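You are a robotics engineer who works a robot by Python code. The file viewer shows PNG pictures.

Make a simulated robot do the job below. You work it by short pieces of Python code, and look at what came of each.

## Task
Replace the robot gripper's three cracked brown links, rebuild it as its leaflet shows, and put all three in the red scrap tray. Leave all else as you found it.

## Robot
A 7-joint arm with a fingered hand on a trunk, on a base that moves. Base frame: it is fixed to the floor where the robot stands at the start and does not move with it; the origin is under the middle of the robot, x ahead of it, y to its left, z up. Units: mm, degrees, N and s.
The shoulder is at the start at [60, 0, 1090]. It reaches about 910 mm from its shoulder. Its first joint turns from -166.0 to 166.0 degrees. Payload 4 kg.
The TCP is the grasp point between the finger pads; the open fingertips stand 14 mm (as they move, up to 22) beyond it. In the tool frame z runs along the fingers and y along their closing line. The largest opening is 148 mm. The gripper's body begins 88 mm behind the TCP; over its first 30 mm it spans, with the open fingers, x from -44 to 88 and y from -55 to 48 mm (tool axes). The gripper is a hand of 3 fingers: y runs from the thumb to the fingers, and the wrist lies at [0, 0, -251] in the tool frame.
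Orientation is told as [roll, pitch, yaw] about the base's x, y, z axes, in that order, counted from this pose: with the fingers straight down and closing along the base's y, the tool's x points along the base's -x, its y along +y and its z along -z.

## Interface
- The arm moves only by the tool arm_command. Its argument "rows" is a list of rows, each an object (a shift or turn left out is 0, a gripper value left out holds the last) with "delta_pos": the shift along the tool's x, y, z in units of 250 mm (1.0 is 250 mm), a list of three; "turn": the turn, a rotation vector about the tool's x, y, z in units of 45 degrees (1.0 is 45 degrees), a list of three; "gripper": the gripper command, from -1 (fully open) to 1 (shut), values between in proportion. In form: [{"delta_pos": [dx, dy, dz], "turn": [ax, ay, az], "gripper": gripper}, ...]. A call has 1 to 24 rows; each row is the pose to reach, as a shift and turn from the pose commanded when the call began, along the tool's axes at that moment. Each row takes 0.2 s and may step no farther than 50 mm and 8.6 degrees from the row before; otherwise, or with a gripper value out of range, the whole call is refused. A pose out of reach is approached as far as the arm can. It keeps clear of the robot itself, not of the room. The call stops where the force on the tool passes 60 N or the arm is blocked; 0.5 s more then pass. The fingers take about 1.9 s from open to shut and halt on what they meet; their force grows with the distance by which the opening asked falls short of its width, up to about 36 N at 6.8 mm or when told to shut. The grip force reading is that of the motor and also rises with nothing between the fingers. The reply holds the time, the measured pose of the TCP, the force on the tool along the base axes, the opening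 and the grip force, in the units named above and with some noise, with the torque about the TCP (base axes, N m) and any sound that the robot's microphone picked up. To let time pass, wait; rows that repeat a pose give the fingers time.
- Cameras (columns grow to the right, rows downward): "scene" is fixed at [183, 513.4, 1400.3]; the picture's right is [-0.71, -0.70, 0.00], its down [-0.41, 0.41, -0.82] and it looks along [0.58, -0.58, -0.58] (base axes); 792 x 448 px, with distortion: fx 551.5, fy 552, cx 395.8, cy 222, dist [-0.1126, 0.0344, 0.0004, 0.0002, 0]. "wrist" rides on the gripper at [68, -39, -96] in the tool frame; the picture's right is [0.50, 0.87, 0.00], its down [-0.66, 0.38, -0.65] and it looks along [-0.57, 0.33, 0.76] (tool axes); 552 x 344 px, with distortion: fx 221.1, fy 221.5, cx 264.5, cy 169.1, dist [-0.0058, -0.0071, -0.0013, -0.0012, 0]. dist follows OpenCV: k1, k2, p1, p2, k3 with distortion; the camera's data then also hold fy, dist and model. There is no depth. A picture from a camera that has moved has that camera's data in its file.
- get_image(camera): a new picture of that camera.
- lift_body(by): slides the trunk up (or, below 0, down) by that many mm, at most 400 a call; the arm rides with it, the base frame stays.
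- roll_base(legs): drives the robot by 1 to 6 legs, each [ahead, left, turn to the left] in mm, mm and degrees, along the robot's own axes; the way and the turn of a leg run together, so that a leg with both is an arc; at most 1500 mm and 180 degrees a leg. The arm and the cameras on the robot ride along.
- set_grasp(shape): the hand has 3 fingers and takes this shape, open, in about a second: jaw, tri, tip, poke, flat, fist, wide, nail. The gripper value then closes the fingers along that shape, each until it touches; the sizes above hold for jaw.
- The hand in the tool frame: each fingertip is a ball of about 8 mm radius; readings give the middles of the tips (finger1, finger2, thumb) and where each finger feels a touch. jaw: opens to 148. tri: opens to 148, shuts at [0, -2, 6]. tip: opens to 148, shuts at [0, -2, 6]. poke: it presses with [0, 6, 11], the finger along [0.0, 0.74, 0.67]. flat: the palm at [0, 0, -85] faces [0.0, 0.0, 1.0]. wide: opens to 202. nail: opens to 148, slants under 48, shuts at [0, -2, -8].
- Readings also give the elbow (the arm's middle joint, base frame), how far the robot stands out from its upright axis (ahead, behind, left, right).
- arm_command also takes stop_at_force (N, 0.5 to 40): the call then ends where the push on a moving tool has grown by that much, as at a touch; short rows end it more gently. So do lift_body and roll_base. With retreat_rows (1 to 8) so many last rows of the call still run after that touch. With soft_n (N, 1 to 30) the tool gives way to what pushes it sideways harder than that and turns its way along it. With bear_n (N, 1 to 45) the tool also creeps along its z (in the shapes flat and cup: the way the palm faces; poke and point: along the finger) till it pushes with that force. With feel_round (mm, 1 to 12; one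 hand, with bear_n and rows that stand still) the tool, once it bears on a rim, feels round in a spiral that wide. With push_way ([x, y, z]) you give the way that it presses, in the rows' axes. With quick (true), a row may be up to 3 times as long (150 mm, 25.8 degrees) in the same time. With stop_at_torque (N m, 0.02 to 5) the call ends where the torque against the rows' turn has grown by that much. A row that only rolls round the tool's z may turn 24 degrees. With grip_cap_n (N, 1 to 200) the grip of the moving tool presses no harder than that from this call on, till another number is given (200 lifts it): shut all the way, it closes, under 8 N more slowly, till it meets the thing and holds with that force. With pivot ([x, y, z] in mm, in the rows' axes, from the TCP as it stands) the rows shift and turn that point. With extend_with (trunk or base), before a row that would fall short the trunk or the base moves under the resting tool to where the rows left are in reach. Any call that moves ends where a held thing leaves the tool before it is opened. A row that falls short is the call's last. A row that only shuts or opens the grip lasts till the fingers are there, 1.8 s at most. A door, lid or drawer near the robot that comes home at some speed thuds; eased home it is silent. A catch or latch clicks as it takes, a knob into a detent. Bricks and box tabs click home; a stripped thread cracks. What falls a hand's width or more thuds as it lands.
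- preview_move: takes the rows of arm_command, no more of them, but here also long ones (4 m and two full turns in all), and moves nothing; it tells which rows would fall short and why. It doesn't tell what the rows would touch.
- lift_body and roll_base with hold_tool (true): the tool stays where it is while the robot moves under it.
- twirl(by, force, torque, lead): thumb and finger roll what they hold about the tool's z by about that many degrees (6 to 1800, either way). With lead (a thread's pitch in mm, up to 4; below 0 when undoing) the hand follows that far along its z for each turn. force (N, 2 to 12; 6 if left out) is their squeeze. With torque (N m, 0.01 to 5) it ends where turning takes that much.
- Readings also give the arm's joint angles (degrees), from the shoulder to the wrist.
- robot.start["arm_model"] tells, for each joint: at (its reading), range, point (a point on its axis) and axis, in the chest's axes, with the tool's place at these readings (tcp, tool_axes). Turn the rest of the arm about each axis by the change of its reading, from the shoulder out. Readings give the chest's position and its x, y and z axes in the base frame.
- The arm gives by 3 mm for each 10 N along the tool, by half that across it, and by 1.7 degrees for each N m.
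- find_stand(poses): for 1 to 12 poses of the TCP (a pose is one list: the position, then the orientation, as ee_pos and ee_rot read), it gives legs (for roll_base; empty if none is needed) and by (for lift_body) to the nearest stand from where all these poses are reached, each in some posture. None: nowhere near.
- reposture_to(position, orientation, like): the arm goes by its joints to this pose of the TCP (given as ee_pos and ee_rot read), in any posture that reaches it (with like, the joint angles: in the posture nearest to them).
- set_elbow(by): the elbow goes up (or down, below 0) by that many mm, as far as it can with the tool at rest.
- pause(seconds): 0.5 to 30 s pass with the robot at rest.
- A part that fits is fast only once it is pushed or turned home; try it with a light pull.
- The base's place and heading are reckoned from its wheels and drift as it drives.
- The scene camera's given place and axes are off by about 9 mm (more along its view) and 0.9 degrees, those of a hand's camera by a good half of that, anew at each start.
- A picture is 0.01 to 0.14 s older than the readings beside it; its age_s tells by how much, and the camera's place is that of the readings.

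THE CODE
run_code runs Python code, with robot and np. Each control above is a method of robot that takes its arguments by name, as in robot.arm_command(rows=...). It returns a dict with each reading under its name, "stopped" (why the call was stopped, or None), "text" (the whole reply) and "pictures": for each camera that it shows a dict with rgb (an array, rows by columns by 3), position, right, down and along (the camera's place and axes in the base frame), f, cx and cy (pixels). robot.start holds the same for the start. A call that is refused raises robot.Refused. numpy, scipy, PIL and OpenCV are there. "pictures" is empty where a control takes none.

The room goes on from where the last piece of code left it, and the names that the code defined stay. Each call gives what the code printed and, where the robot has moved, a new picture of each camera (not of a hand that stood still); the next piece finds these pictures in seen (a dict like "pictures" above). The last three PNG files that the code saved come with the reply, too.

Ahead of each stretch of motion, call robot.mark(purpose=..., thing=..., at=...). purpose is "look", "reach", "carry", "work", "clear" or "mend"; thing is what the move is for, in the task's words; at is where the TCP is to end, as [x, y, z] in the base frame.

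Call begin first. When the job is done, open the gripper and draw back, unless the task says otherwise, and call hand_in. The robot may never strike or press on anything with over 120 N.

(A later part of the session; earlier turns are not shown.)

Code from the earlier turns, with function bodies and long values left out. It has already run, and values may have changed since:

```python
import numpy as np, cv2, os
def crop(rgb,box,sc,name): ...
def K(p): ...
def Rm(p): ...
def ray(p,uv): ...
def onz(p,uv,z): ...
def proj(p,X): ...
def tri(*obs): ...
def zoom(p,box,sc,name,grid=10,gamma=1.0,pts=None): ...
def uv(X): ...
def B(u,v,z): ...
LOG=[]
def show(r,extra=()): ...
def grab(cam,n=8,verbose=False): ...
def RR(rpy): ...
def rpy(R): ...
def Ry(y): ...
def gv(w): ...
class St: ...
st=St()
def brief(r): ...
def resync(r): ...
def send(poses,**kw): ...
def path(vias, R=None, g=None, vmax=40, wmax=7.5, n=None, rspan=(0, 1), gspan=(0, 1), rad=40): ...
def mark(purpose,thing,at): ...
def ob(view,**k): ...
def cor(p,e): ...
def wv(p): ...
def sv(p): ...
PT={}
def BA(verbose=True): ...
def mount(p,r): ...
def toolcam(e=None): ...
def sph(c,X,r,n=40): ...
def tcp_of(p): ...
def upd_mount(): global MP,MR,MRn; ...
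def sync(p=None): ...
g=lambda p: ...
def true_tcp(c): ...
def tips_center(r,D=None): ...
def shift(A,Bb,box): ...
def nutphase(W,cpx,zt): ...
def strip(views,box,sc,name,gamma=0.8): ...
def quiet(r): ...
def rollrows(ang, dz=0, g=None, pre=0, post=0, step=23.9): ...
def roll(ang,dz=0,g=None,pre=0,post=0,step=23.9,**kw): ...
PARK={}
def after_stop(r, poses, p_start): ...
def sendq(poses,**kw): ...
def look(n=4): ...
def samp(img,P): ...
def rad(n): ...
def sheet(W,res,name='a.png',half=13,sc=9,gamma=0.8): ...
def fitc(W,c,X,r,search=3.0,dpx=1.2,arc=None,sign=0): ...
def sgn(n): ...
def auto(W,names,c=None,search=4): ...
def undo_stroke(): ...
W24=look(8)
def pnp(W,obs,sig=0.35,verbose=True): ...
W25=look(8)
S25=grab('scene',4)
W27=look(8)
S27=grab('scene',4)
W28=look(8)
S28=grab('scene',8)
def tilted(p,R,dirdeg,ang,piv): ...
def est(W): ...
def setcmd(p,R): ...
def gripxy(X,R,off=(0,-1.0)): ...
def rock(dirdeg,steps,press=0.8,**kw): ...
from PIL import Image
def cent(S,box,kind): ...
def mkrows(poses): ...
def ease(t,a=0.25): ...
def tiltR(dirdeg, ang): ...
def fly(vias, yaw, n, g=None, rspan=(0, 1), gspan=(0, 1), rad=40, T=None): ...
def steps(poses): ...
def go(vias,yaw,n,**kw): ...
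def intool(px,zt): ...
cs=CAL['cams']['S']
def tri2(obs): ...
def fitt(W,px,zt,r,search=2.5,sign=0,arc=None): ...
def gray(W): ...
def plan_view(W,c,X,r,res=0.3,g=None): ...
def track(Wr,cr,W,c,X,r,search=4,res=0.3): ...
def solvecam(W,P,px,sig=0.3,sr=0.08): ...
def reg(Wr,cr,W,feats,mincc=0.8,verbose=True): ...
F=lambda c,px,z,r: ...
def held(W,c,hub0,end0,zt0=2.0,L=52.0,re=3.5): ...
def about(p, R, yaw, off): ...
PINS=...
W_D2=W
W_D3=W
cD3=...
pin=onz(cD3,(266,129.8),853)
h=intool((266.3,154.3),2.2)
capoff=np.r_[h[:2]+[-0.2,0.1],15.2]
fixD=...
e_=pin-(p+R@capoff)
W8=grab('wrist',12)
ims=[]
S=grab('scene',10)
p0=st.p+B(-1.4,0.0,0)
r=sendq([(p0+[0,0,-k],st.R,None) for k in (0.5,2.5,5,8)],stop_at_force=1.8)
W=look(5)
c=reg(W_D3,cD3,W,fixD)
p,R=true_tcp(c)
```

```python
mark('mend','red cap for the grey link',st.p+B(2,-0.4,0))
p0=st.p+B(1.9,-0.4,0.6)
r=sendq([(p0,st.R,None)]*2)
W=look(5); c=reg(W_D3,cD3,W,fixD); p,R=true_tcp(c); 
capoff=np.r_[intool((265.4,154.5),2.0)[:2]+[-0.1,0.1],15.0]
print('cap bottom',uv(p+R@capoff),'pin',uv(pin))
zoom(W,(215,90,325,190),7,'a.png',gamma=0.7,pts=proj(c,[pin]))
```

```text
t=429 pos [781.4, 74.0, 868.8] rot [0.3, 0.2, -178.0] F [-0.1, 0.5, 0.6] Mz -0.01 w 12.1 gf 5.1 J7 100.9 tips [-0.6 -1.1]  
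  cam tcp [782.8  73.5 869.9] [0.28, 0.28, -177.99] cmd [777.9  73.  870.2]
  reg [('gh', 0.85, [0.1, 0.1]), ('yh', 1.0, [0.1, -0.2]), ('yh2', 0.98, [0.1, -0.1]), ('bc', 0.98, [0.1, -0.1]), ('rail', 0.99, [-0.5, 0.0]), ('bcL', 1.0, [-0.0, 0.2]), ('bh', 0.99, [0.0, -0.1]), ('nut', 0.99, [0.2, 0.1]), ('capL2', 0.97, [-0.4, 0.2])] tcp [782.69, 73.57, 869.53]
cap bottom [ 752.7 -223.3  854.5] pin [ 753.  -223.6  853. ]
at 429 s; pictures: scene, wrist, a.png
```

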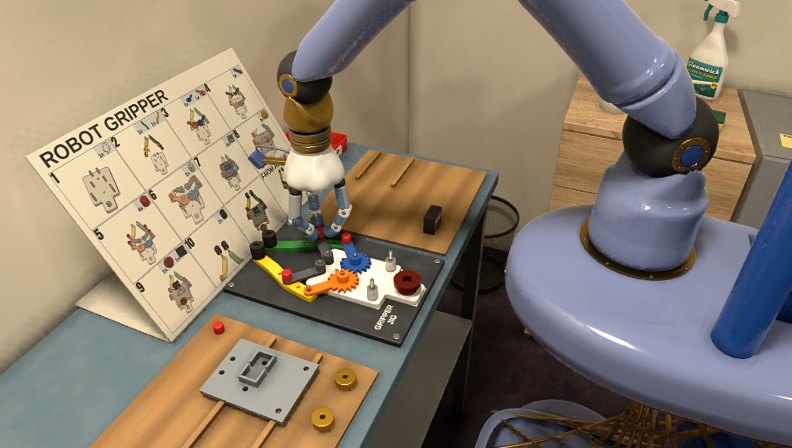

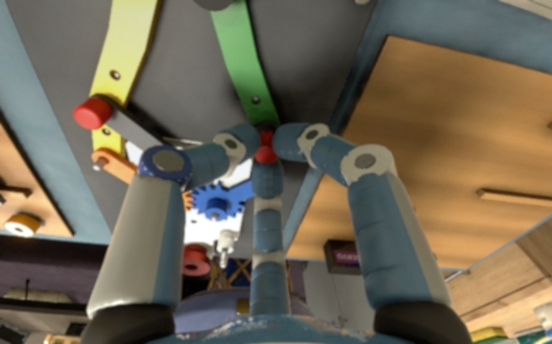

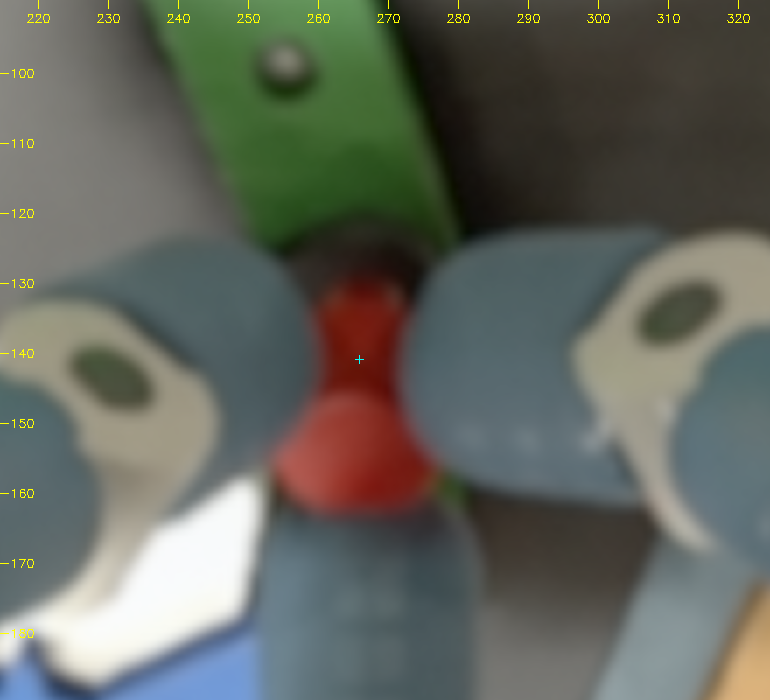

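```python
p0=st.p+B(0.2,-0.2,0)
mark('work','red cap for the grey link',p0+[0,0,-10])
r=sendq([(p0+[0,0,-k],st.R,None) for k in (2,4.5,7,9)],stop_at_force=2.5)
W=look(5); c=reg(W_D3,cD3,W,fixD); p,R=true_tcp(c); print('cap bottom',uv(p+R@capoff),'pin',uv(pin))
zoom(W,(215,90,325,190),7,'a.png',gamma=0.7,pts=proj(c,[pin]))
```

```text
t=430 pos [783.2, 73.0, 862.0] rot [0.3, 0.3, -178.0] F [0.3, -1.0, 0.9] Mz -0.01 w 12.3 gf 5.0 J7 100.5 tips [-0.6 -1.1]  
  cam tcp [782.5  73.1 862.1] [0.38, 0.18, -177.95] cmd [778.1  72.9 861.2]
  reg [('gh', 0.8, [-0.3, 0.0]), ('yh', 0.99, [-0.0, -0.0]), ('yh2', 0.97, [-0.0, -0.2]), ('bc', 0.98, [0.4, -0.2]), ('rail', 0.99, [-0.5, 0.0]), ('bcL', 0.99, [-0.0, 0.3]), ('bh', 0.99, [0.2, -0.1]), ('nut', 0.99, [0.2, 0.0]), ('capL2', 0.96, [0.1, 0.2])] tcp [783.63, 73.44, 862.1]
cap bottom [ 753.5 -223.8  847.1] pin [ 753.  -223.6  853. ]
at 430 s; pictures: scene, wrist, a.png
```

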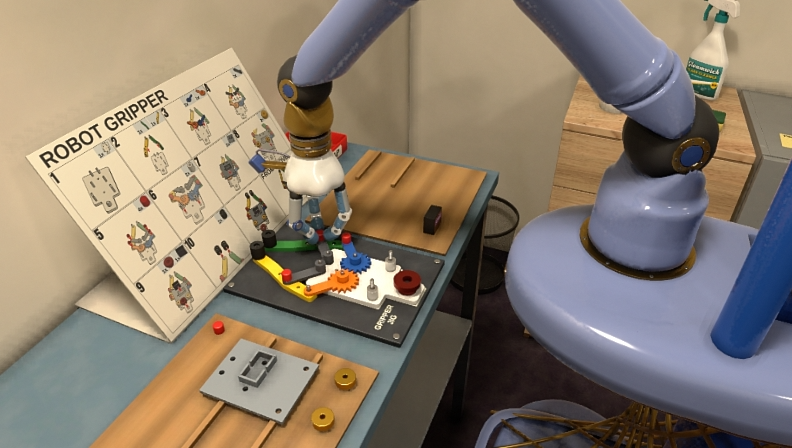

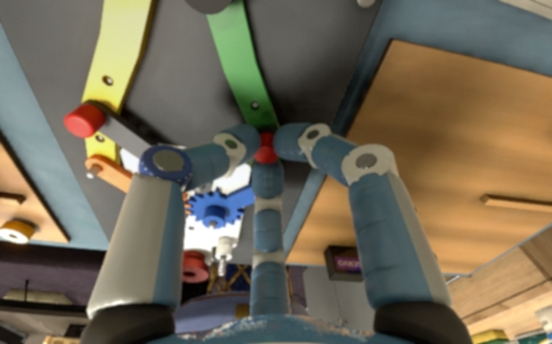

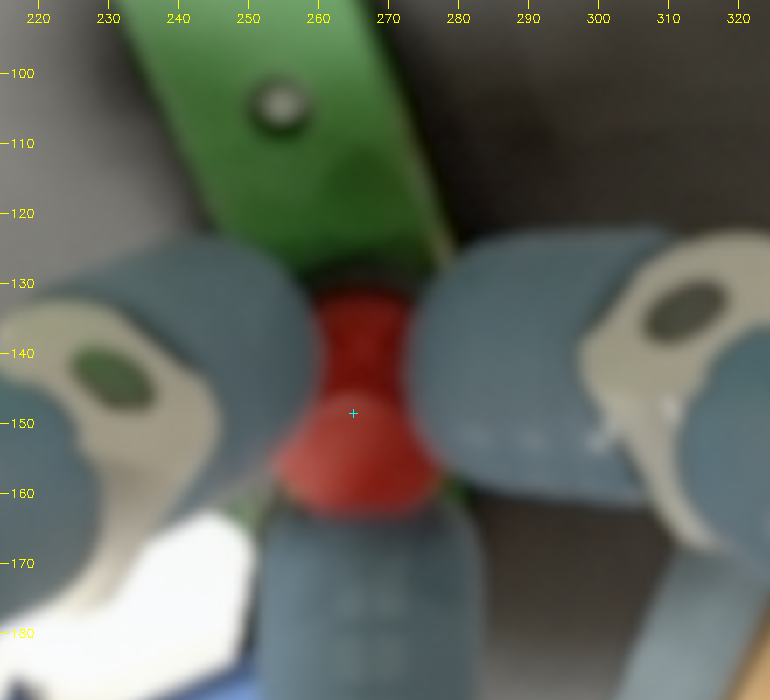

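```python
def press_cap(rise=13.5,dxy=(0,0),F=24):
    p1=st.p.copy(); q=p1+[dxy[0],dxy[1],0]
    ps=[(p1,st.R,gv(16)),(p1+[0,0,0.5],st.R,gv(21)),(q+[0,0,6],st.R,gv(21)),(q+[0,0,rise-1],st.R,gv(20)),(q+[0,0,rise],st.R,gv(9)),(q+[0,0,rise],st.R,1.0)]
    r=sendq(ps,grip_cap_n=15)
    p2=st.p.copy(); z0=r['ee_pos'][2]
    r=sendq([(p2+[0,0,-k],st.R,None) for k in (2.5,5,7,9,10.5,12,13)],stop_at_force=F)
    return r
r=press_cap(dxy=(-0.6,0.2))
W=look(4); c=reg(W_D3,cD3,W,fixD)
S=grab('scene',8); ims=[]
for SS in (S28,S):
    zoom(SS,(290,215,365,265),9,'t.png',gamma=0.7); ims.append(np.array(Image.open('t.png')))
Image.fromarray(np.hstack(ims)).save('b.png')
```

```text
t=433 pos [781.5, 72.1, 875.7] rot [0.3, 0.2, -178.0] F [0.1, -0.4, -0.2] Mz -0.01 w 0.0 gf 15.1 J7 101.1 tips [0.2 1. ]  
  t=435 pos [781.6, 72.6, 872.4] rot [0.3, 0.3, -178.0] F [0.8, -0.5, 3.0] Mz 0.0 w 0.0 gf 15.1 J7 100.9 tips [-0.2  0.1] snap stopped in row 7: the force on the tool changed by as much as was asked; the commanded pose now lies on the ro
  cam tcp [783.   72.3 872.4] [0.31, 0.33, -178.03] cmd [777.5  73.1 872.4]
  reg [('gh', 0.85, [-0.0, 0.1]), ('yh', 1.0, [0.1, -0.1]), ('yh2', 0.98, [0.1, -0.1]), ('bc', 0.98, [0.1, -0.1]), ('rail', 0.99, [-0.2, -0.1]), ('bcL', 1.0, [0.1, 0.1]), ('nut', 0.99, [0.1, 0.1]), ('capL2', 0.98, [-0.4, 0.1])] tcp [783.26, 73.58, 872.66]
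at 435 s; pictures: scene, wrist, t.png, b.png
```

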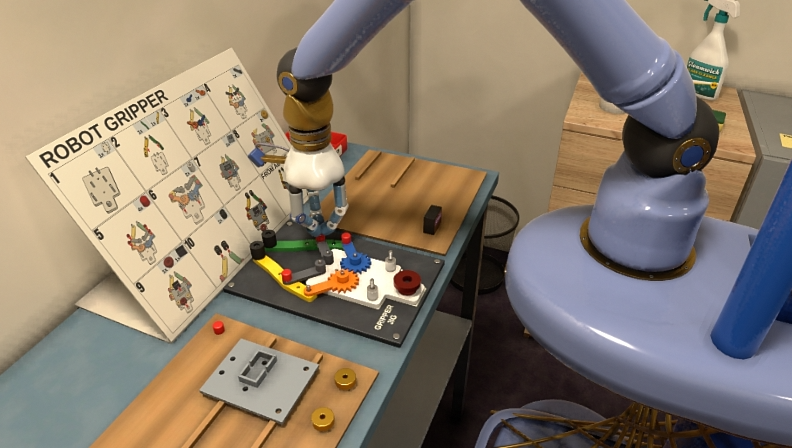

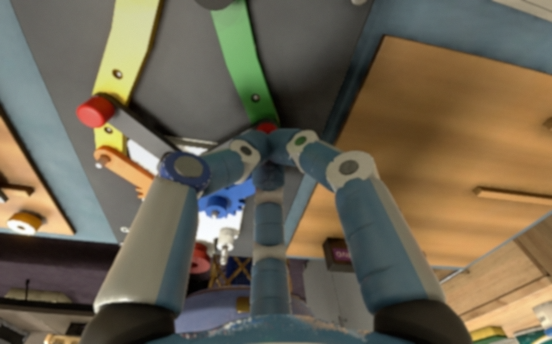

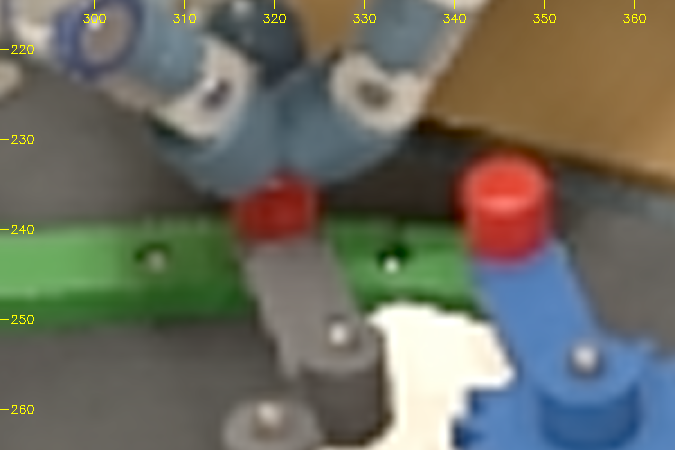

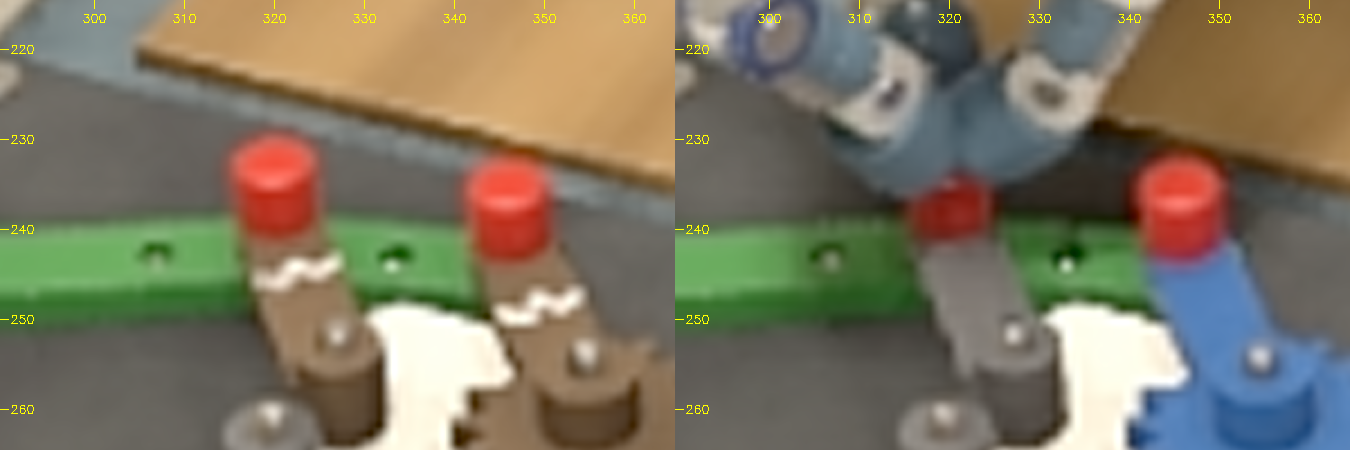

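```python
setcmd(np.r_[est(W)[0][:2],872.5+0.9],st.R)
R=Ry(-80); X=onz(cs,(218.5,325.3),841); print(uv(X),uv(PARK['capL1'][0]))
tgt=np.r_[gripxy(B(797.5,-2.5,0),R),863.0]
mark('reach','red cap for the orange link',np.r_[tgt[:2],843])
r=go([st.p+[0,0,32],tgt+[0,0,34],tgt],-80,14,rad=25,g=gv(22),gspan=(0.15,0.6),rspan=(0.1,0.85))
W=look(4); W_E0=W
q,h,ring=fitt(W,(267,136.5),21,7.0,8); print(q,h)
zoom(W,(215,90,325,190),7,'a.png',gamma=0.7,pts=list(ring[::4]))
```

```text
[794.1  -3.3 841. ] [797.   -4.  841.6]
  steps 26.6 12.4
  t=438 pos [740.5, 297.7, 858.7] rot [0.2, -0.6, -80.0] F [1.3, -0.5, 0.1] Mz -0.01 w 22.7 gf 0.1 J7 40.7 tips [-0.1  0.9]  
  cam tcp [740.5 298.4 859.8] [0.2, -0.64, -79.93] cmd [741.4 296.6 863. ]
[268.5 145. ] [-5.5  3.7 21. ]
at 438 s; pictures: scene, wrist, a.png
```

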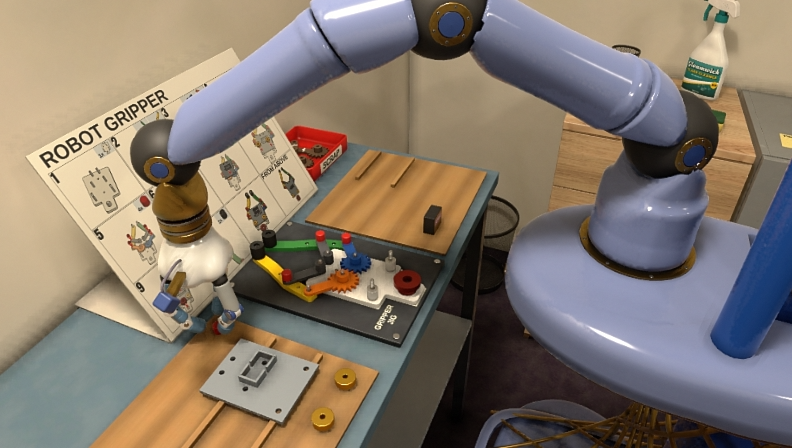

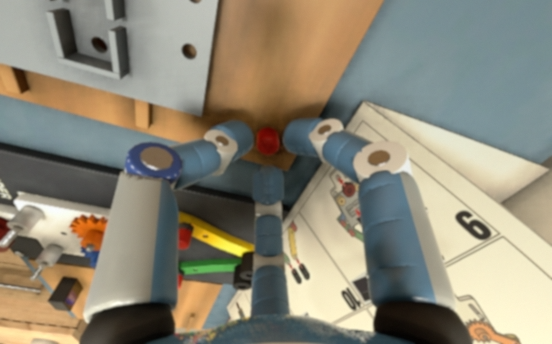

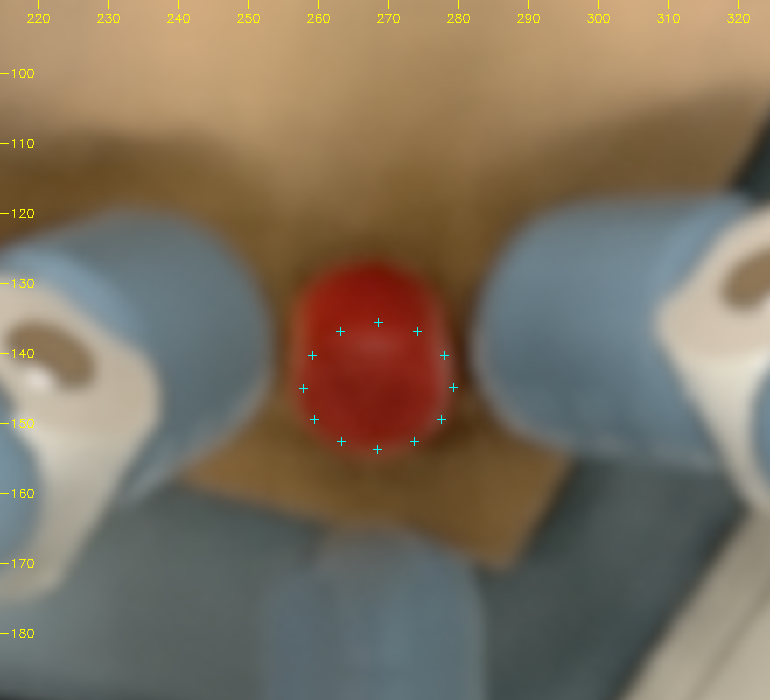

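```python
h=intool((267.8,145.5),18.5); print(h)
tgt=st.p+st.R@np.array([h[0]+0.5,h[1]+0.6,0])+[0,0,-16.0]
r=sendq(path([tgt+[0,0,11],tgt],n=4,rad=6),stop_at_force=1.5)
W=look(3); q,h,ring=fitt(W,(267,154.5),1.7,7.0,6); print(q,h,r.get('touch'))
zoom(W,(215,90,325,190),7,'c.png',gamma=0.6,pts=list(ring[::4]))
assert np.linalg.norm(h[:2]-[-0.5,-0.6])<3 and not r['stopped']
p0=st.p+st.R@np.array([h[0]+0.5,h[1]+0.6,0])*0.8
r=sendq([(p0,st.R,gv(18)),(p0,st.R,1.0),(p0,st.R,1.0)],grip_cap_n=5)
print(r['fingertips'],r.get('touch'))
W=look(3); W_E2=W; zoom(W,(215,90,325,190),7,'b.png',gamma=0.6)
assert r['gripper_width']>6
off=st.p-est(W)[0]; print(off)
tgt=np.r_[gripxy(PINS['L1'],st.R),886.0]+[0,0,2.5]
mark('carry','red cap for the orange link',np.r_[tgt[:2],859])
r=go([st.p+[0,0,48],tgt+[0,0,3],tgt],-80,9,rad=22)
W=look(6); W_E3=W
zoom(W,(0,0,552,300),2.6,'a.png',gamma=0.8,grid=20,pts=proj(wv(W),list(PINS.values())))
print(proj(wv(W),list(PINS.values())))
```

```text
[-4.6  2.6 18.5]
  t=439 pos [743.4, 293.9, 842.0] rot [0.3, -0.6, -80.0] F [-0.9, 0.3, 0.4] Mz -0.02 w 22.7 gf 0.1 J7 40.3 tips [-0.1  0.9]  
  cam tcp [744.  295.  843.1] [0.23, -0.66, -79.98] cmd [745.2 293.1 847. ]
[268.2 155.6] [-0.7  0.2  1.7] None
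  t=441 pos [746.1, 294.2, 842.7] rot [0.3, -0.6, -80.0] F [0.07, 0.33, -0.07] Mz 0.0 w 12.4 gf 5.4 J7 40.2 tips [-0.7 -0.1]  
[[11.5, 5.5, 6.0], [-11.7, 7.7, 4.3], [-0.2, -13.5, 5.7]] [[5.5, 2.9, 6.5], [-7.0, 4.1, 5.0], [-1.4, -8.0, 6.7]]
  cam tcp [745.  295.9 844.1] [0.33, -0.65, -80.02] cmd [745.9 293.  847. ]
[ 0.3 -2.   3.6]
  steps 26.3 0.0
  t=443 pos [703.7, 162.9, 885.6] rot [0.4, -0.5, -80.1] F [0.1, -0.6, -0.1] Mz 0.02 w 12.5 gf 5.4 J7 33.8 tips [-0.7 -0.1]  
  cam tcp [704.1 164.4 884.9] [0.34, -0.53, -79.98] cmd [702.7 164.  888.5]
[[227.7 224.3]
 [268.7 226.2]
 [246.3 201.8]
 [254.1 183.6]
 [264.5 126.5]]
at 443 s; pictures: scene, wrist, c.png, b.png, a.png
```

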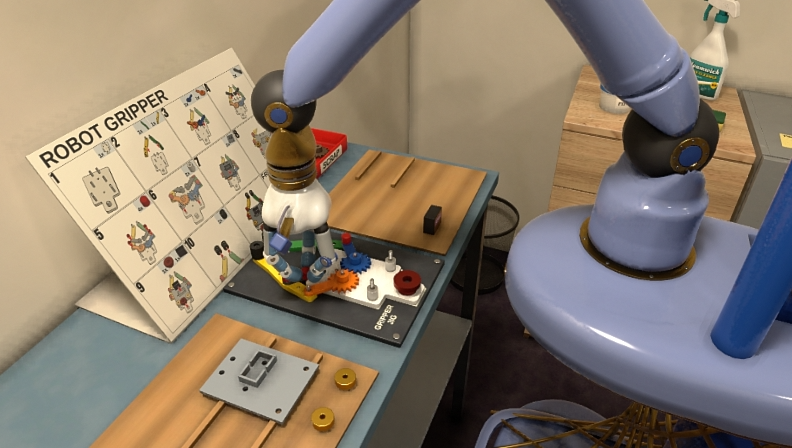

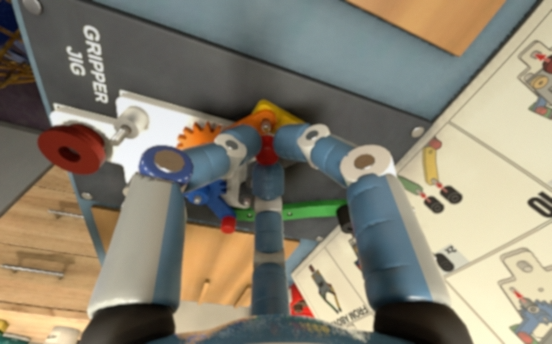

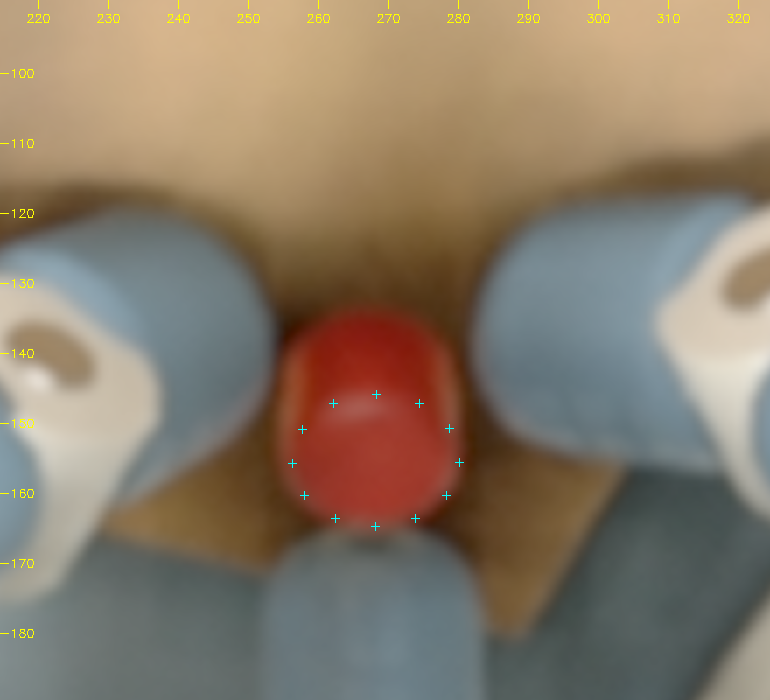

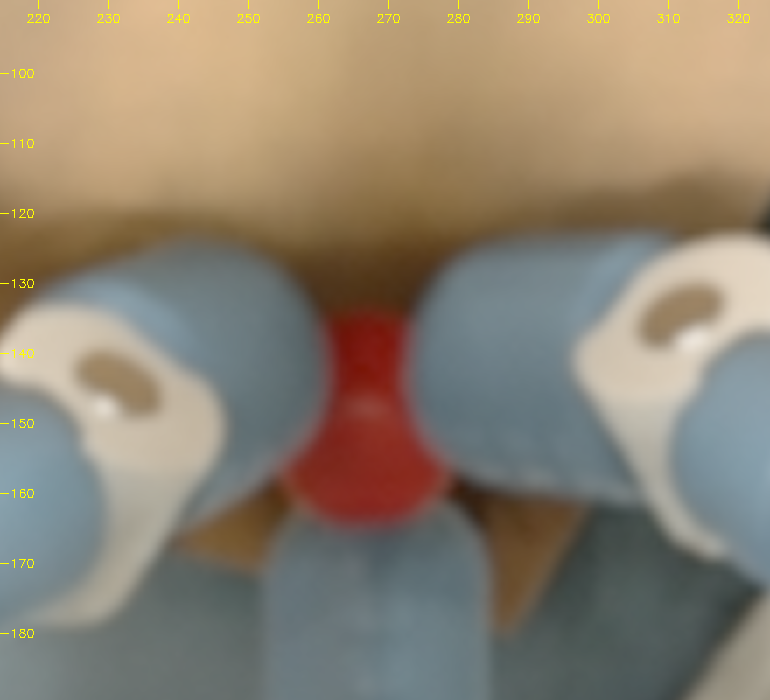

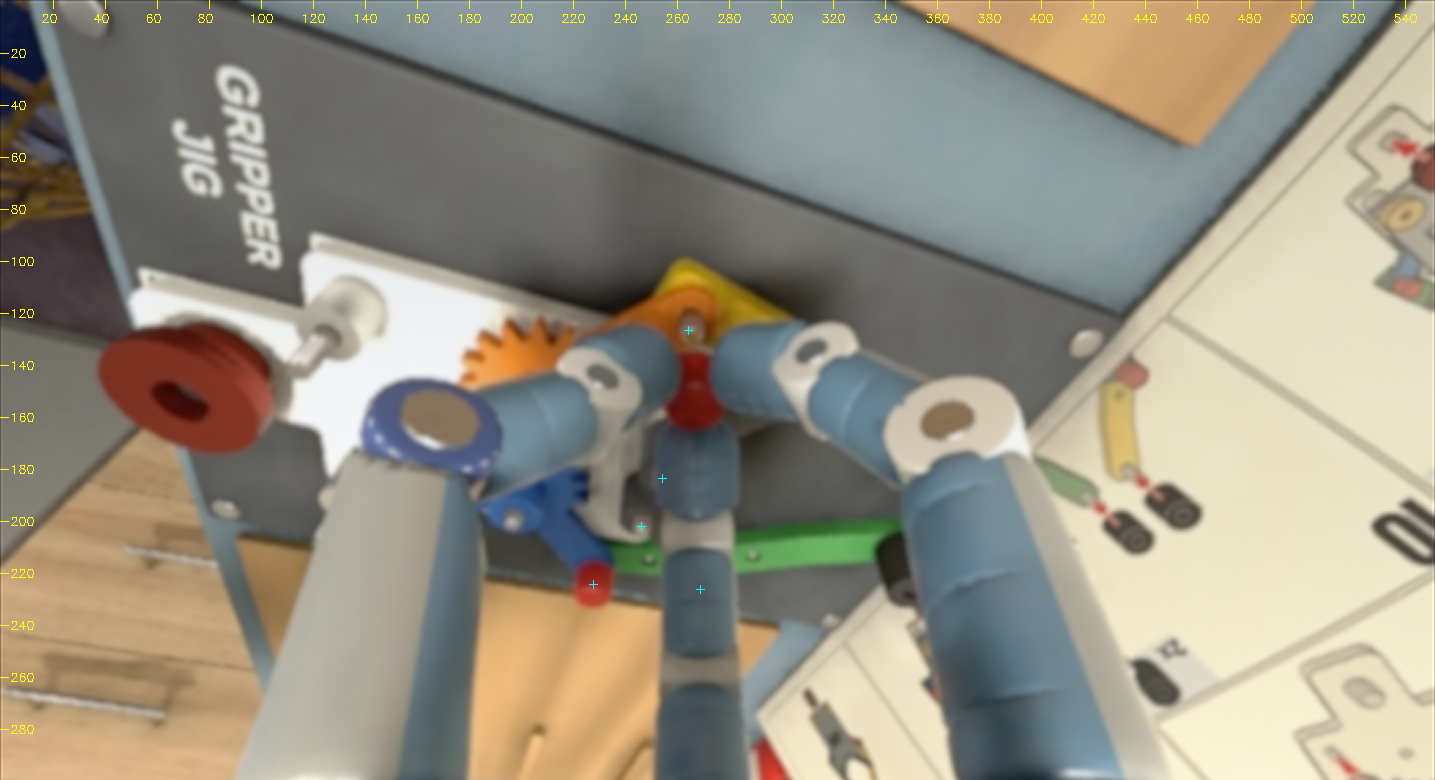

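```python
names=['scr_nl','scr_fl','scr_nr','scr_fr']
c0=wv(W); ob={n:fitc(W,c0,PT[n],rad(n),5,sign=0)[0] for n in names}; print(ob)
ob['bL_fr']=(458.5,56.3)
cE3,p,R=pnp(W,ob)
zoom(W,(245,105,290,172),12,'a.png',gamma=0.6)
```

```text
{'scr_nl': array([31.1,  3.5]), 'scr_fl': array([417.1, 131.4]), 'scr_nr': array([ 86.3, 195.3]), 'scr_fr': array([318.7, 238.1])}
  pnp tcp [702.78, 165.3, 884.25] [0.32, -0.57, -79.99] res {'scr_nl': [0.0, -0.2], 'scr_fl': [0.7, -0.4], 'scr_nr': [0.1, 0.1], 'scr_fr': [-0.1, 0.3], 'bL_fr': [-1.0, 0.1]}
at 443 s; pictures: a.png
```

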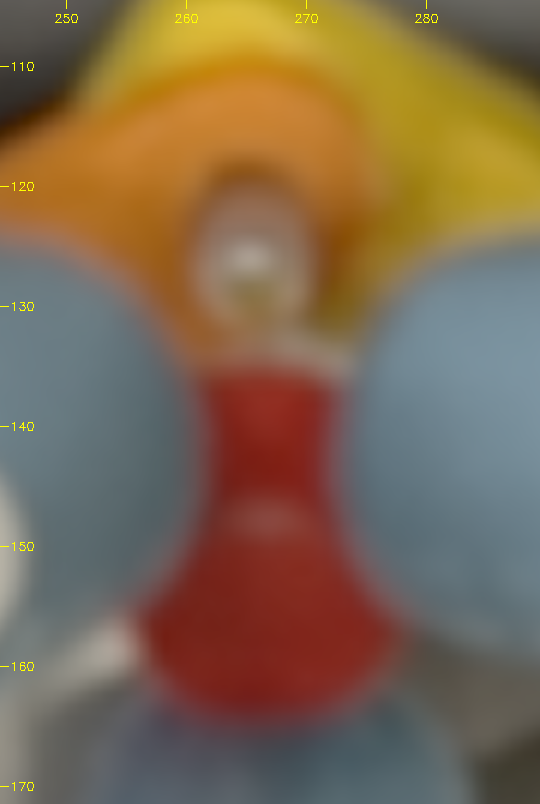

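```python
pin=onz(cE3,(265.5,128),853); capoff=np.r_[intool((266.7,155.8),1.2)[:2]+[-0.3,0.2],14.2]
print(uv(pin),R.T@(pin-p),capoff,intool((266.7,134.8),14.2)[:2]@[0.867,-0.497]-7,capoff[:2]@[0.867,-0.497])
fixE={'t1':F(cE3,(92,40),831.3,9),'t2':F(cE3,(76,60),831.3,9),'t3':F(cE3,(100,90),831.3,8),'scr':F(cE3,(417,131),832.2,7),'scr2':F(cE3,(86,195),832.2,7),'bc':F(cE3,(458,54),827,10),'knob':F(cE3,(69,153),859,11),'gh':F(cE3,(289,212),838.8,6),'cor':F(cE3,(120,95),838,7),'capR1':F(cE3,(227.5,225),857.7,9)}
e_=pin-(p+R@capoff); e_[2]=0; print(uv(e_))
p0=st.p+e_
r=sendq([(p0+[0,0,-k],st.R,None) for k in (4,10,14.5)],stop_at_force=1.5)
W=look(5); c=reg(W_E3,cE3,W,fixE); p,R=true_tcp(c); print('cap bottom',uv(p+R@capoff),'pin',uv(pin))
zoom(W,(215,90,325,190),7,'a.png',gamma=0.7,pts=proj(c,[pin]))
```

```text
[ 712.  -110.2  853. ] [-0.2 -1.7 31.2] [-1.2 -0.5 14.2] -1.3115091636392018 -0.8268510671766072
[-0.9  1.   0. ]
  t=444 pos [701.3, 164.9, 869.4] rot [0.2, -0.6, -80.0] F [0.0, -0.2, -0.2] Mz 0.0 w 12.5 gf 5.2 J7 34.1 tips [-0.7 -0.1]  
  cam tcp [701.5 164.2 868.3] [0.28, -0.54, -79.97] cmd [701.5 164.6 874. ]
  reg [('t1', 1.0, [0.2, -0.1]), ('t2', 1.0, [0.1, -0.1]), ('t3', 1.0, [0.2, -0.1]), ('scr', 0.99, [-0.0, -0.3]), ('scr2', 0.99, [0.0, 0.1]), ('bc', 0.99, [-0.0, -0.0]), ('knob', 0.99, [-0.3, 0.2]), ('gh', 0.98, [0.0, -0.0]), ('cor', 1.0, [-0.1, 0.3]), ('capR1', 0.87, [-0.3, 1.1])] tcp [700.37, 164.85, 869.6]
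cap bottom [ 710.4 -110.8  855.4] pin [ 712.  -110.2  853. ]
at 444 s; pictures: scene, wrist, a.png
```

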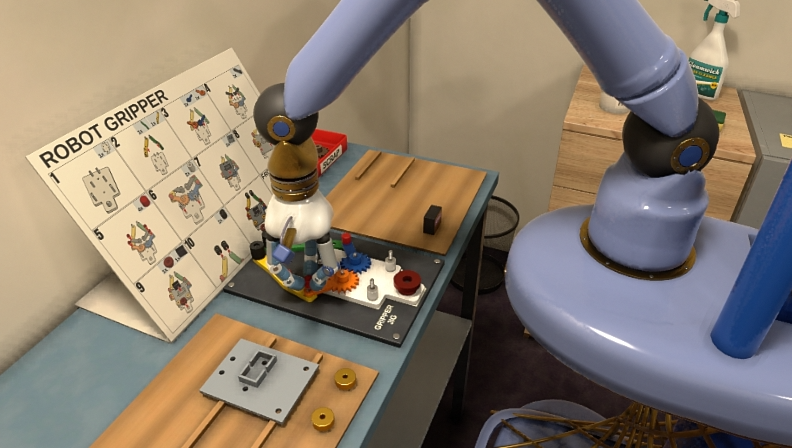

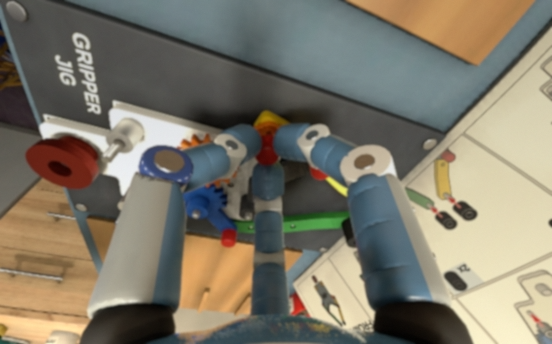

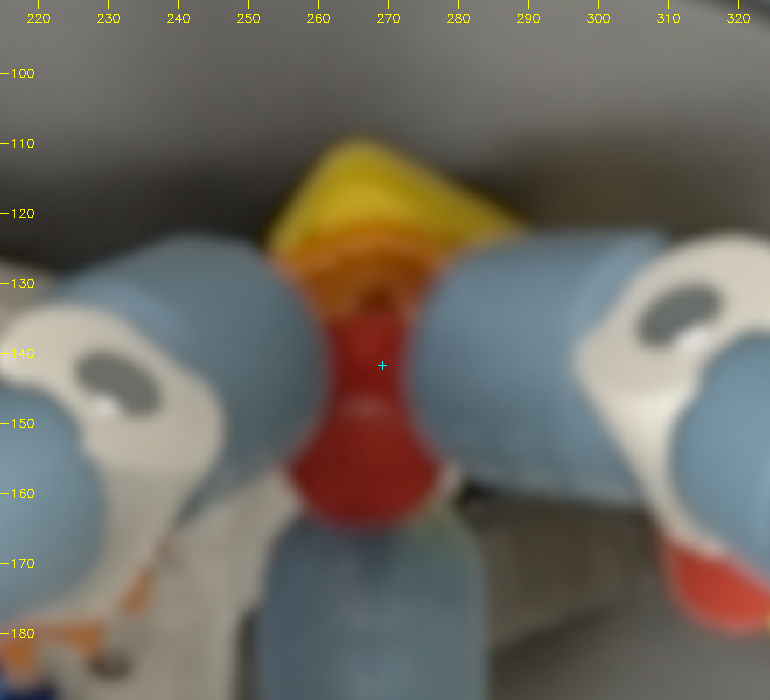

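```python
p0=st.p+B(1.2,0.5,0)
mark('work','red cap for the orange link',p0+[0,0,-10])
r=sendq([(p0+[0,0,-k],st.R,None) for k in (0.5,2.5,5,7.5,9.5)],stop_at_force=2.2)
W=look(5); c=reg(W_E3,cE3,W,fixE); p,R=true_tcp(c); print('cap bottom',uv(p+R@capoff),'pin',uv(pin))
zoom(W,(215,90,325,190),7,'a.png',gamma=0.7,pts=proj(c,[pin]))
```

```text
t=445 pos [701.8, 164.4, 861.8] rot [0.3, -0.6, -80.0] F [-0.4, 0.2, 0.4] Mz 0.0 w 12.6 gf 4.7 J7 34.1 tips [-1.5 -0. ]  
  cam tcp [702.6 164.7 861.2] [0.25, -0.63, -80.07] cmd [702.4 165.5 864.5]
  reg [('t1', 1.0, [0.2, -0.1]), ('t2', 1.0, [0.1, -0.1]), ('t3', 1.0, [0.2, -0.1]), ('scr', 0.99, [0.0, -0.3]), ('scr2', 0.99, [0.1, -0.0]), ('bc', 0.99, [0.0, -0.1]), ('knob', 0.98, [-0.2, 0.3]), ('gh', 0.96, [-0.2, 0.1]), ('cor', 0.99, [-0.6, 0.6])] tcp [701.26, 166.57, 861.56]
cap bottom [ 711.9 -109.5  847.4] pin [ 712.  -110.2  853. ]
at 445 s; pictures: scene, wrist, a.png
```

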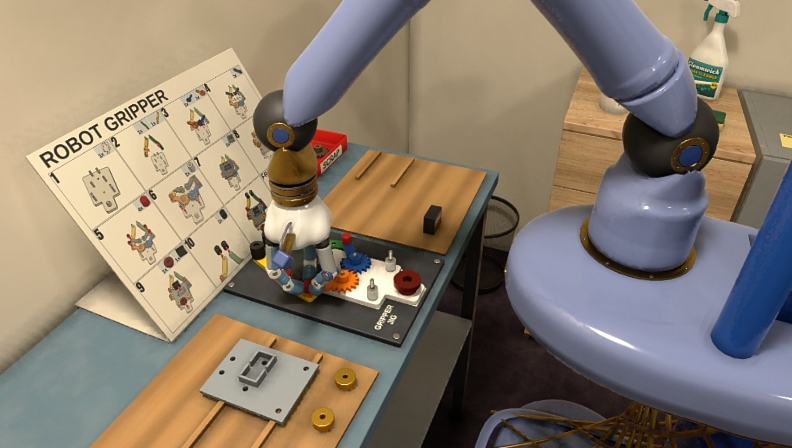

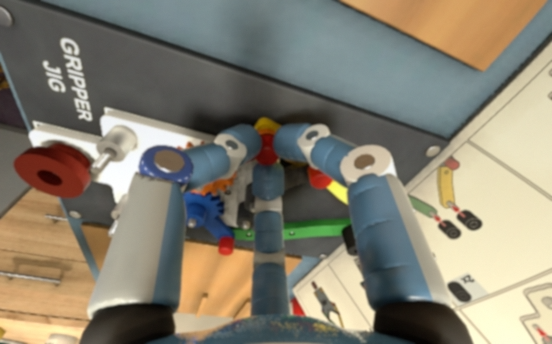

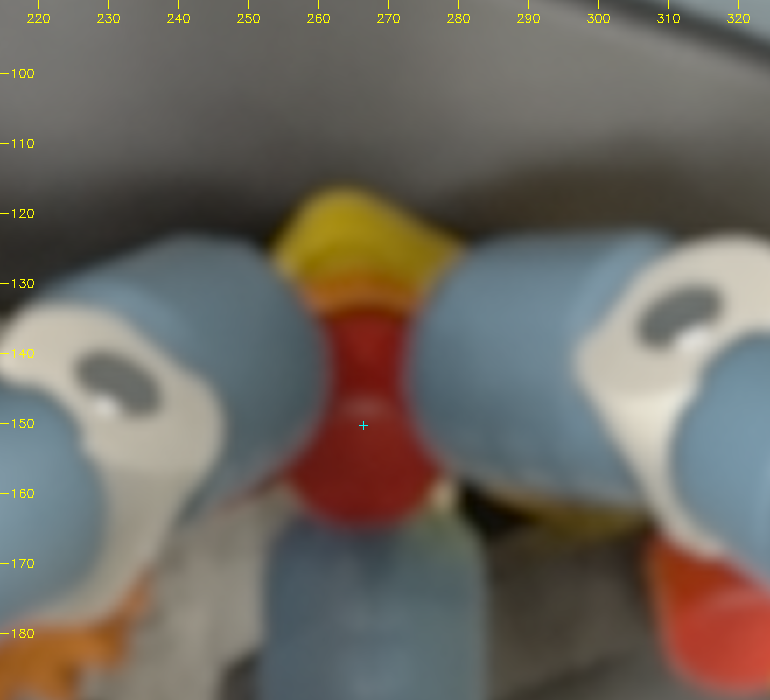

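```python
r=press_cap(rise=14,dxy=(0.2,-0.5))
W=look(4); c=reg(W_E3,cE3,W,fixE)
S=grab('scene',6); zoom(S,(240,220,420,320),6,'b.png',gamma=0.7)
for nm in ('PLATE_HOME','SERVO_HOME','SERVO_PARK'): print(nm,globals().get(nm))
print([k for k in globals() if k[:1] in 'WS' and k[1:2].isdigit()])
```

```text
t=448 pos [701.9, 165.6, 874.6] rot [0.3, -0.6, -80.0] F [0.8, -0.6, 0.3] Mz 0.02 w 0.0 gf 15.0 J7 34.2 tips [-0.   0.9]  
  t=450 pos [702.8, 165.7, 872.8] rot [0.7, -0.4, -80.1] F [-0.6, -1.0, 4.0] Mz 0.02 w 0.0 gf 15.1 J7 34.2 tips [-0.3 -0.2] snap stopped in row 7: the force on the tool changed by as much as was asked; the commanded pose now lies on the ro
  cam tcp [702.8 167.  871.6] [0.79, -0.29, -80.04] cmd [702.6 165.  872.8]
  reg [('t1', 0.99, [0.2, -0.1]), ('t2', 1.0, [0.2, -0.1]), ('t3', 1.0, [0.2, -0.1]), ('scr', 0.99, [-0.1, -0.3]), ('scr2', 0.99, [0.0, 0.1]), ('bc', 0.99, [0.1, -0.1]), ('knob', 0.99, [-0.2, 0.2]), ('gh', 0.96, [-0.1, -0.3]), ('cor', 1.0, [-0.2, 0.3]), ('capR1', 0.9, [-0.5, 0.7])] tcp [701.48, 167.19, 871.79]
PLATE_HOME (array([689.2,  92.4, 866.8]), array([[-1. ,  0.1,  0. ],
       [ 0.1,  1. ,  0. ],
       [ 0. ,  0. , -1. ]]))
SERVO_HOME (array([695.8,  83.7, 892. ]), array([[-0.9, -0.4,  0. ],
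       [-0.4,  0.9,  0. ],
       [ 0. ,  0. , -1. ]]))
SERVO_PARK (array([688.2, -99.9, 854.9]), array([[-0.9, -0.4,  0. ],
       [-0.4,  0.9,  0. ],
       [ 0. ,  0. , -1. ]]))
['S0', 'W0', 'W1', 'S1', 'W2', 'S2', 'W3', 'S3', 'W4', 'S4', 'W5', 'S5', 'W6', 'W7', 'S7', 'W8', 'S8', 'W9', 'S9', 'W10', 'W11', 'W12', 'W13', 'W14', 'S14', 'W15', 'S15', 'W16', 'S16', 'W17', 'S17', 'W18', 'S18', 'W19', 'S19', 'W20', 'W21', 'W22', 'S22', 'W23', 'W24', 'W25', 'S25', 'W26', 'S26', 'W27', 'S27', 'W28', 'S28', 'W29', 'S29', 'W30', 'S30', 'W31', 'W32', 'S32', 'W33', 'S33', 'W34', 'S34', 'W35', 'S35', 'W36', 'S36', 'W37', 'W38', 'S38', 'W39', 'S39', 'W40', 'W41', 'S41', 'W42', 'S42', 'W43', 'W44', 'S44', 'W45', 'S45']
at 450 s; pictures: scene, wrist, b.png
```

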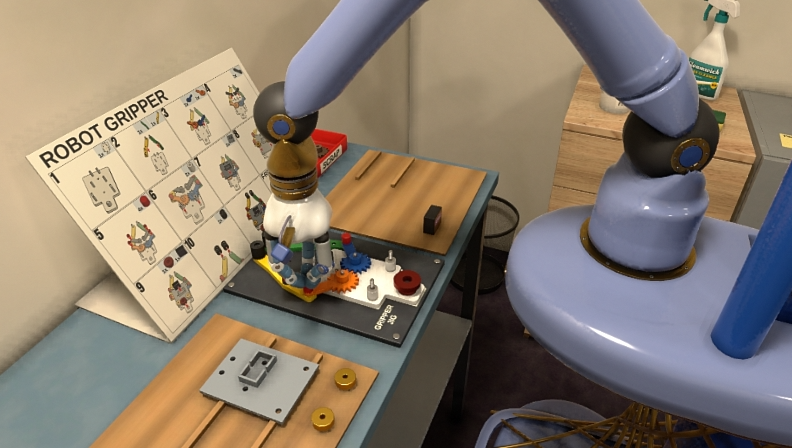

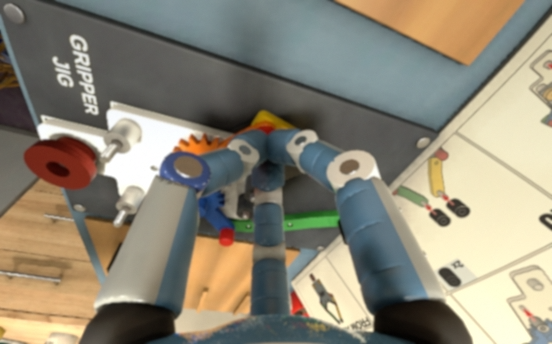

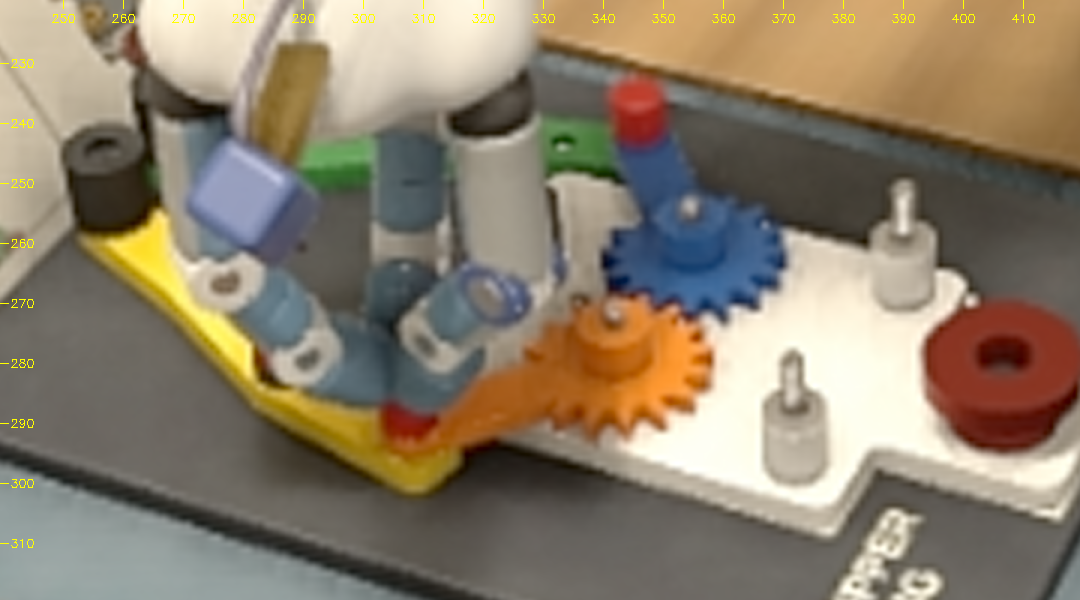

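```python
for i in range(22,37):
    WW=globals().get('W%d'%i)
    if WW is not None and 'rd' in WW: rd=WW['rd']; print(i,rd['time_s'],uv(est(WW)[0]).round(1),rd['ee_rot'],'w',rd['gripper_width'],rd['gripper_force'],rd['fingertips'],rd.get('touch'))
for L in LOG:
    if 205<L['time_s']<235: print(L['time_s'],uv(L['ee_pos']).round(1),L['ee_rot'],L.get('mean force',L['wrist_force']),'w',L['gripper_width'],L['gripper_force'],(L['stopped'] or '')[:20])
```

```text
22 206.8 [ 621.5 -138.   904.3] [-0.1, 0.0, 118.2] w 25.7 7.0 [[13.6, 8.2, 4.8], [-13.8, 8.5, 4.2], [-0.8, -19.4, 3.9]] [[11.0, 5.2, 5.6], [-11.0, 4.6, 4.7], [-0.3, -14.4, 4.3]]
23 210.9 [596.5  72.7 842. ] [0.1, -0.2, 52.0] w 24.3 7.7 [[15.3, 7.4, 5.7], [-13.8, 8.5, 4.2], [-0.9, -19.3, 5.1]] [[11.6, 3.8, 5.0], [-10.8, 4.4, 4.3], [-0.2, -15.2, 4.9]]
24 215.5 [ 676.4 -170.6  881.4] [0.3, 0.1, -8.0] w 122.7 0.0 [[60.8, 33.7, 6.2], [-60.1, 36.1, 6.0], [0.9, -70.7, 5.5]] None
25 218.5 [ 674.8 -171.1  864.7] [0.2, 0.0, -8.2] w 98.6 14.1 [[47.7, 28.4, 5.7], [-49.8, 27.1, 6.5], [0.2, -59.1, 5.6]] [[46.1, 25.3, 5.8], [-45.5, 25.0, 5.4], [1.3, -56.5, 5.7]]
26 220.2 [ 676.3 -171.2  874.6] [0.4, 0.0, -8.5] w 94.8 13.7 [[46.1, 28.6, 6.2], [-46.6, 27.6, 6.2], [-0.6, -57.9, 6.7]] [[44.8, 26.0, 5.3], [-43.6, 24.9, 6.0], [1.1, -54.5, 5.7]]
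27 221.8 [ 675.9 -170.7  892.4] [0.4, 0.0, -8.5] w 93.5 10.2 [[48.3, 24.3, 6.4], [-43.5, 24.6, 6.8], [0.4, -58.0, 6.0]] [[47.6, 23.0, 5.2], [-42.3, 24.1, 6.9], [1.8, -55.8, 5.6]]
28 225.8 [706.8  52.9 844.9] [0.3, 0.0, -8.3] w 94.2 10.4 [[46.8, 24.6, 6.3], [-44.7, 24.9, 7.4], [0.4, -58.0, 6.0]] [[46.6, 23.3, 6.1], [-42.8, 22.7, 7.3], [0.9, -56.8, 5.4]]
29 235.3 [ 711.9 -110.7  882.9] [0.1, 0.2, -7.9] w 30.4 0.0 [[19.6, 12.0, 5.6], [-19.8, 11.0, 5.5], [0.9, -23.1, 5.9]] None
30 239.8 [ 713.1 -109.9  860.5] [0.1, 0.2, 40.1] w 19.5 13.7 [[9.8, 5.8, 2.9], [-9.9, 5.5, 2.5], [-0.2, -13.3, 3.6]] [[5.6, 2.5, 3.2], [-5.7, 3.1, 3.6], [-0.2, -8.3, 4.1]]
31 242.9 [ 713.9 -110.9  855.2] [0.1, 0.2, 40.1] w 12.6 10.1 [[11.9, 7.6, 3.7], [-10.1, 6.0, 5.2], [-0.2, -12.4, 5.2]] [[8.7, 3.3, 6.8], [-4.5, 4.1, 5.7], [0.5, -7.5, 6.2]]
32 244.2 [ 713.4 -110.1  861.9] [0.2, 0.2, 40.1] w 11.5 9.6 [[11.3, 7.6, 4.1], [-7.8, 5.3, 4.8], [0.1, -10.8, 5.7]] [[10.4, 2.5, 10.9], [-4.7, 2.4, 4.9], [-0.3, -8.1, 4.1]]
33 246.9 [ 713.1 -111.8  857. ] [5.1, -8.5, 39.6] w 12.1 17.5 [[10.7, 6.3, 3.6], [-5.5, 0.5, 2.1], [-0.4, -10.0, 4.7]] [[12.2, 2.4, 12.5], [-2.7, 1.2, 3.2], [4.0, -10.6, 12.0]]
34 248.0 [ 714.5 -111.   857.3] [0.4, -0.3, 40.0] w 11.1 9.1 [[9.9, 8.2, 3.7], [-4.8, 0.5, 1.8], [-0.1, -8.9, 3.8]] [[10.1, 5.4, 8.9], [-2.9, 0.5, 2.2], [2.7, -7.8, 8.3]]
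35 250.4 [ 714.4 -110.2  857.6] [0.4, -0.3, 40.0] w 26.2 0.0 [[18.4, 10.4, 5.5], [-16.5, 10.6, 5.1], [0.1, -19.4, 6.2]] None
36 253.0 [ 711.8 -107.9  861.7] [0.4, -0.3, 40.0] w 14.8 6.2 [[8.2, 6.3, 4.7], [-8.7, 4.9, 4.8], [-0.5, -17.3, 5.1]] [[4.8, 1.1, 4.8], [-4.6, 0.1, 4.5], [1.2, -11.3, 4.8]]
206.8 [ 621.2 -138.5  904.6] [-0.1, 0.0, 118.2] [-0.2, -0.4, -1.4] w 25.7 7.0 
209.7 [595.3  73.3 846.1] [0.1, -0.1, 52.0] [-0.5, -0.4, 0.0] w 24.2 7.4 
210.9 [596.2  72.4 842.1] [0.1, -0.2, 52.0] [-1.0, 0.2, 0.9] w 24.3 7.7 stopped in row 4: th
212.4 [596.4  72.2 841.9] [0.1, -0.2, 52.0] [-0.09, -0.19, 0.37] w 35.0 0.0 
215.5 [ 676.1 -169.7  881.7] [0.3, 0.1, -8.0] [0.1, -0.4, -0.3] w 122.7 0.0 
216.8 [ 673.9 -171.4  866.2] [0.2, 0.0, -8.3] [0.0, -0.2, 0.1] w 123.8 0.0 
218.5 [ 674.3 -171.9  864.5] [0.2, 0.0, -8.2] [0.32, 0.25, 0.1] w 98.6 14.1 
220.2 [ 676.5 -171.   873.5] [0.4, 0.0, -8.5] [3.3, 3.5, 0.9] w 94.8 13.7 stopped in row 6: th
221.8 [ 675.7 -170.5  892.2] [0.4, 0.0, -8.5] [0.1, -0.4, -0.7] w 93.5 10.2 
224.7 [705.9  49.9 848. ] [0.3, -0.1, -8.3] [-0.1, 0.0, -1.0] w 94.2 9.9 
225.8 [706.   52.9 845.3] [0.3, 0.0, -8.3] [0.8, 0.0, 0.6] w 94.2 10.4 stopped in row 3: th
232.2 [706.2  50.5 844. ] [0.3, -0.1, -8.3] [-0.05, -0.11, -0.01] w 117.6 0.1
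at 450 s; pictures: none, as the robot has not moved
```

```python
def up(W,s=1.5,g=0.8): return cv2.resize((255*(np.clip(np.asarray(W['rgb']),0,255)/255)**g).astype(np.uint8),None,fx=s,fy=s,interpolation=cv2.INTER_CUBIC)
Image.fromarray(np.vstack([np.hstack([up(W24),up(W25)]),np.hstack([up(W27),up(W28)])])).save('a.png')
ims=[]
for SS in (S25,S27):
    zoom(SS,(270,190,430,320),5,'t.png',gamma=0.7); ims.append(np.array(Image.open('t.png')))
Image.fromarray(np.hstack(ims)).save('b.png')
zoom(S,(190,325,330,435),8,'c.png',gamma=0.8)
```

```text
at 450 s; pictures: t.png, b.png, c.png
```

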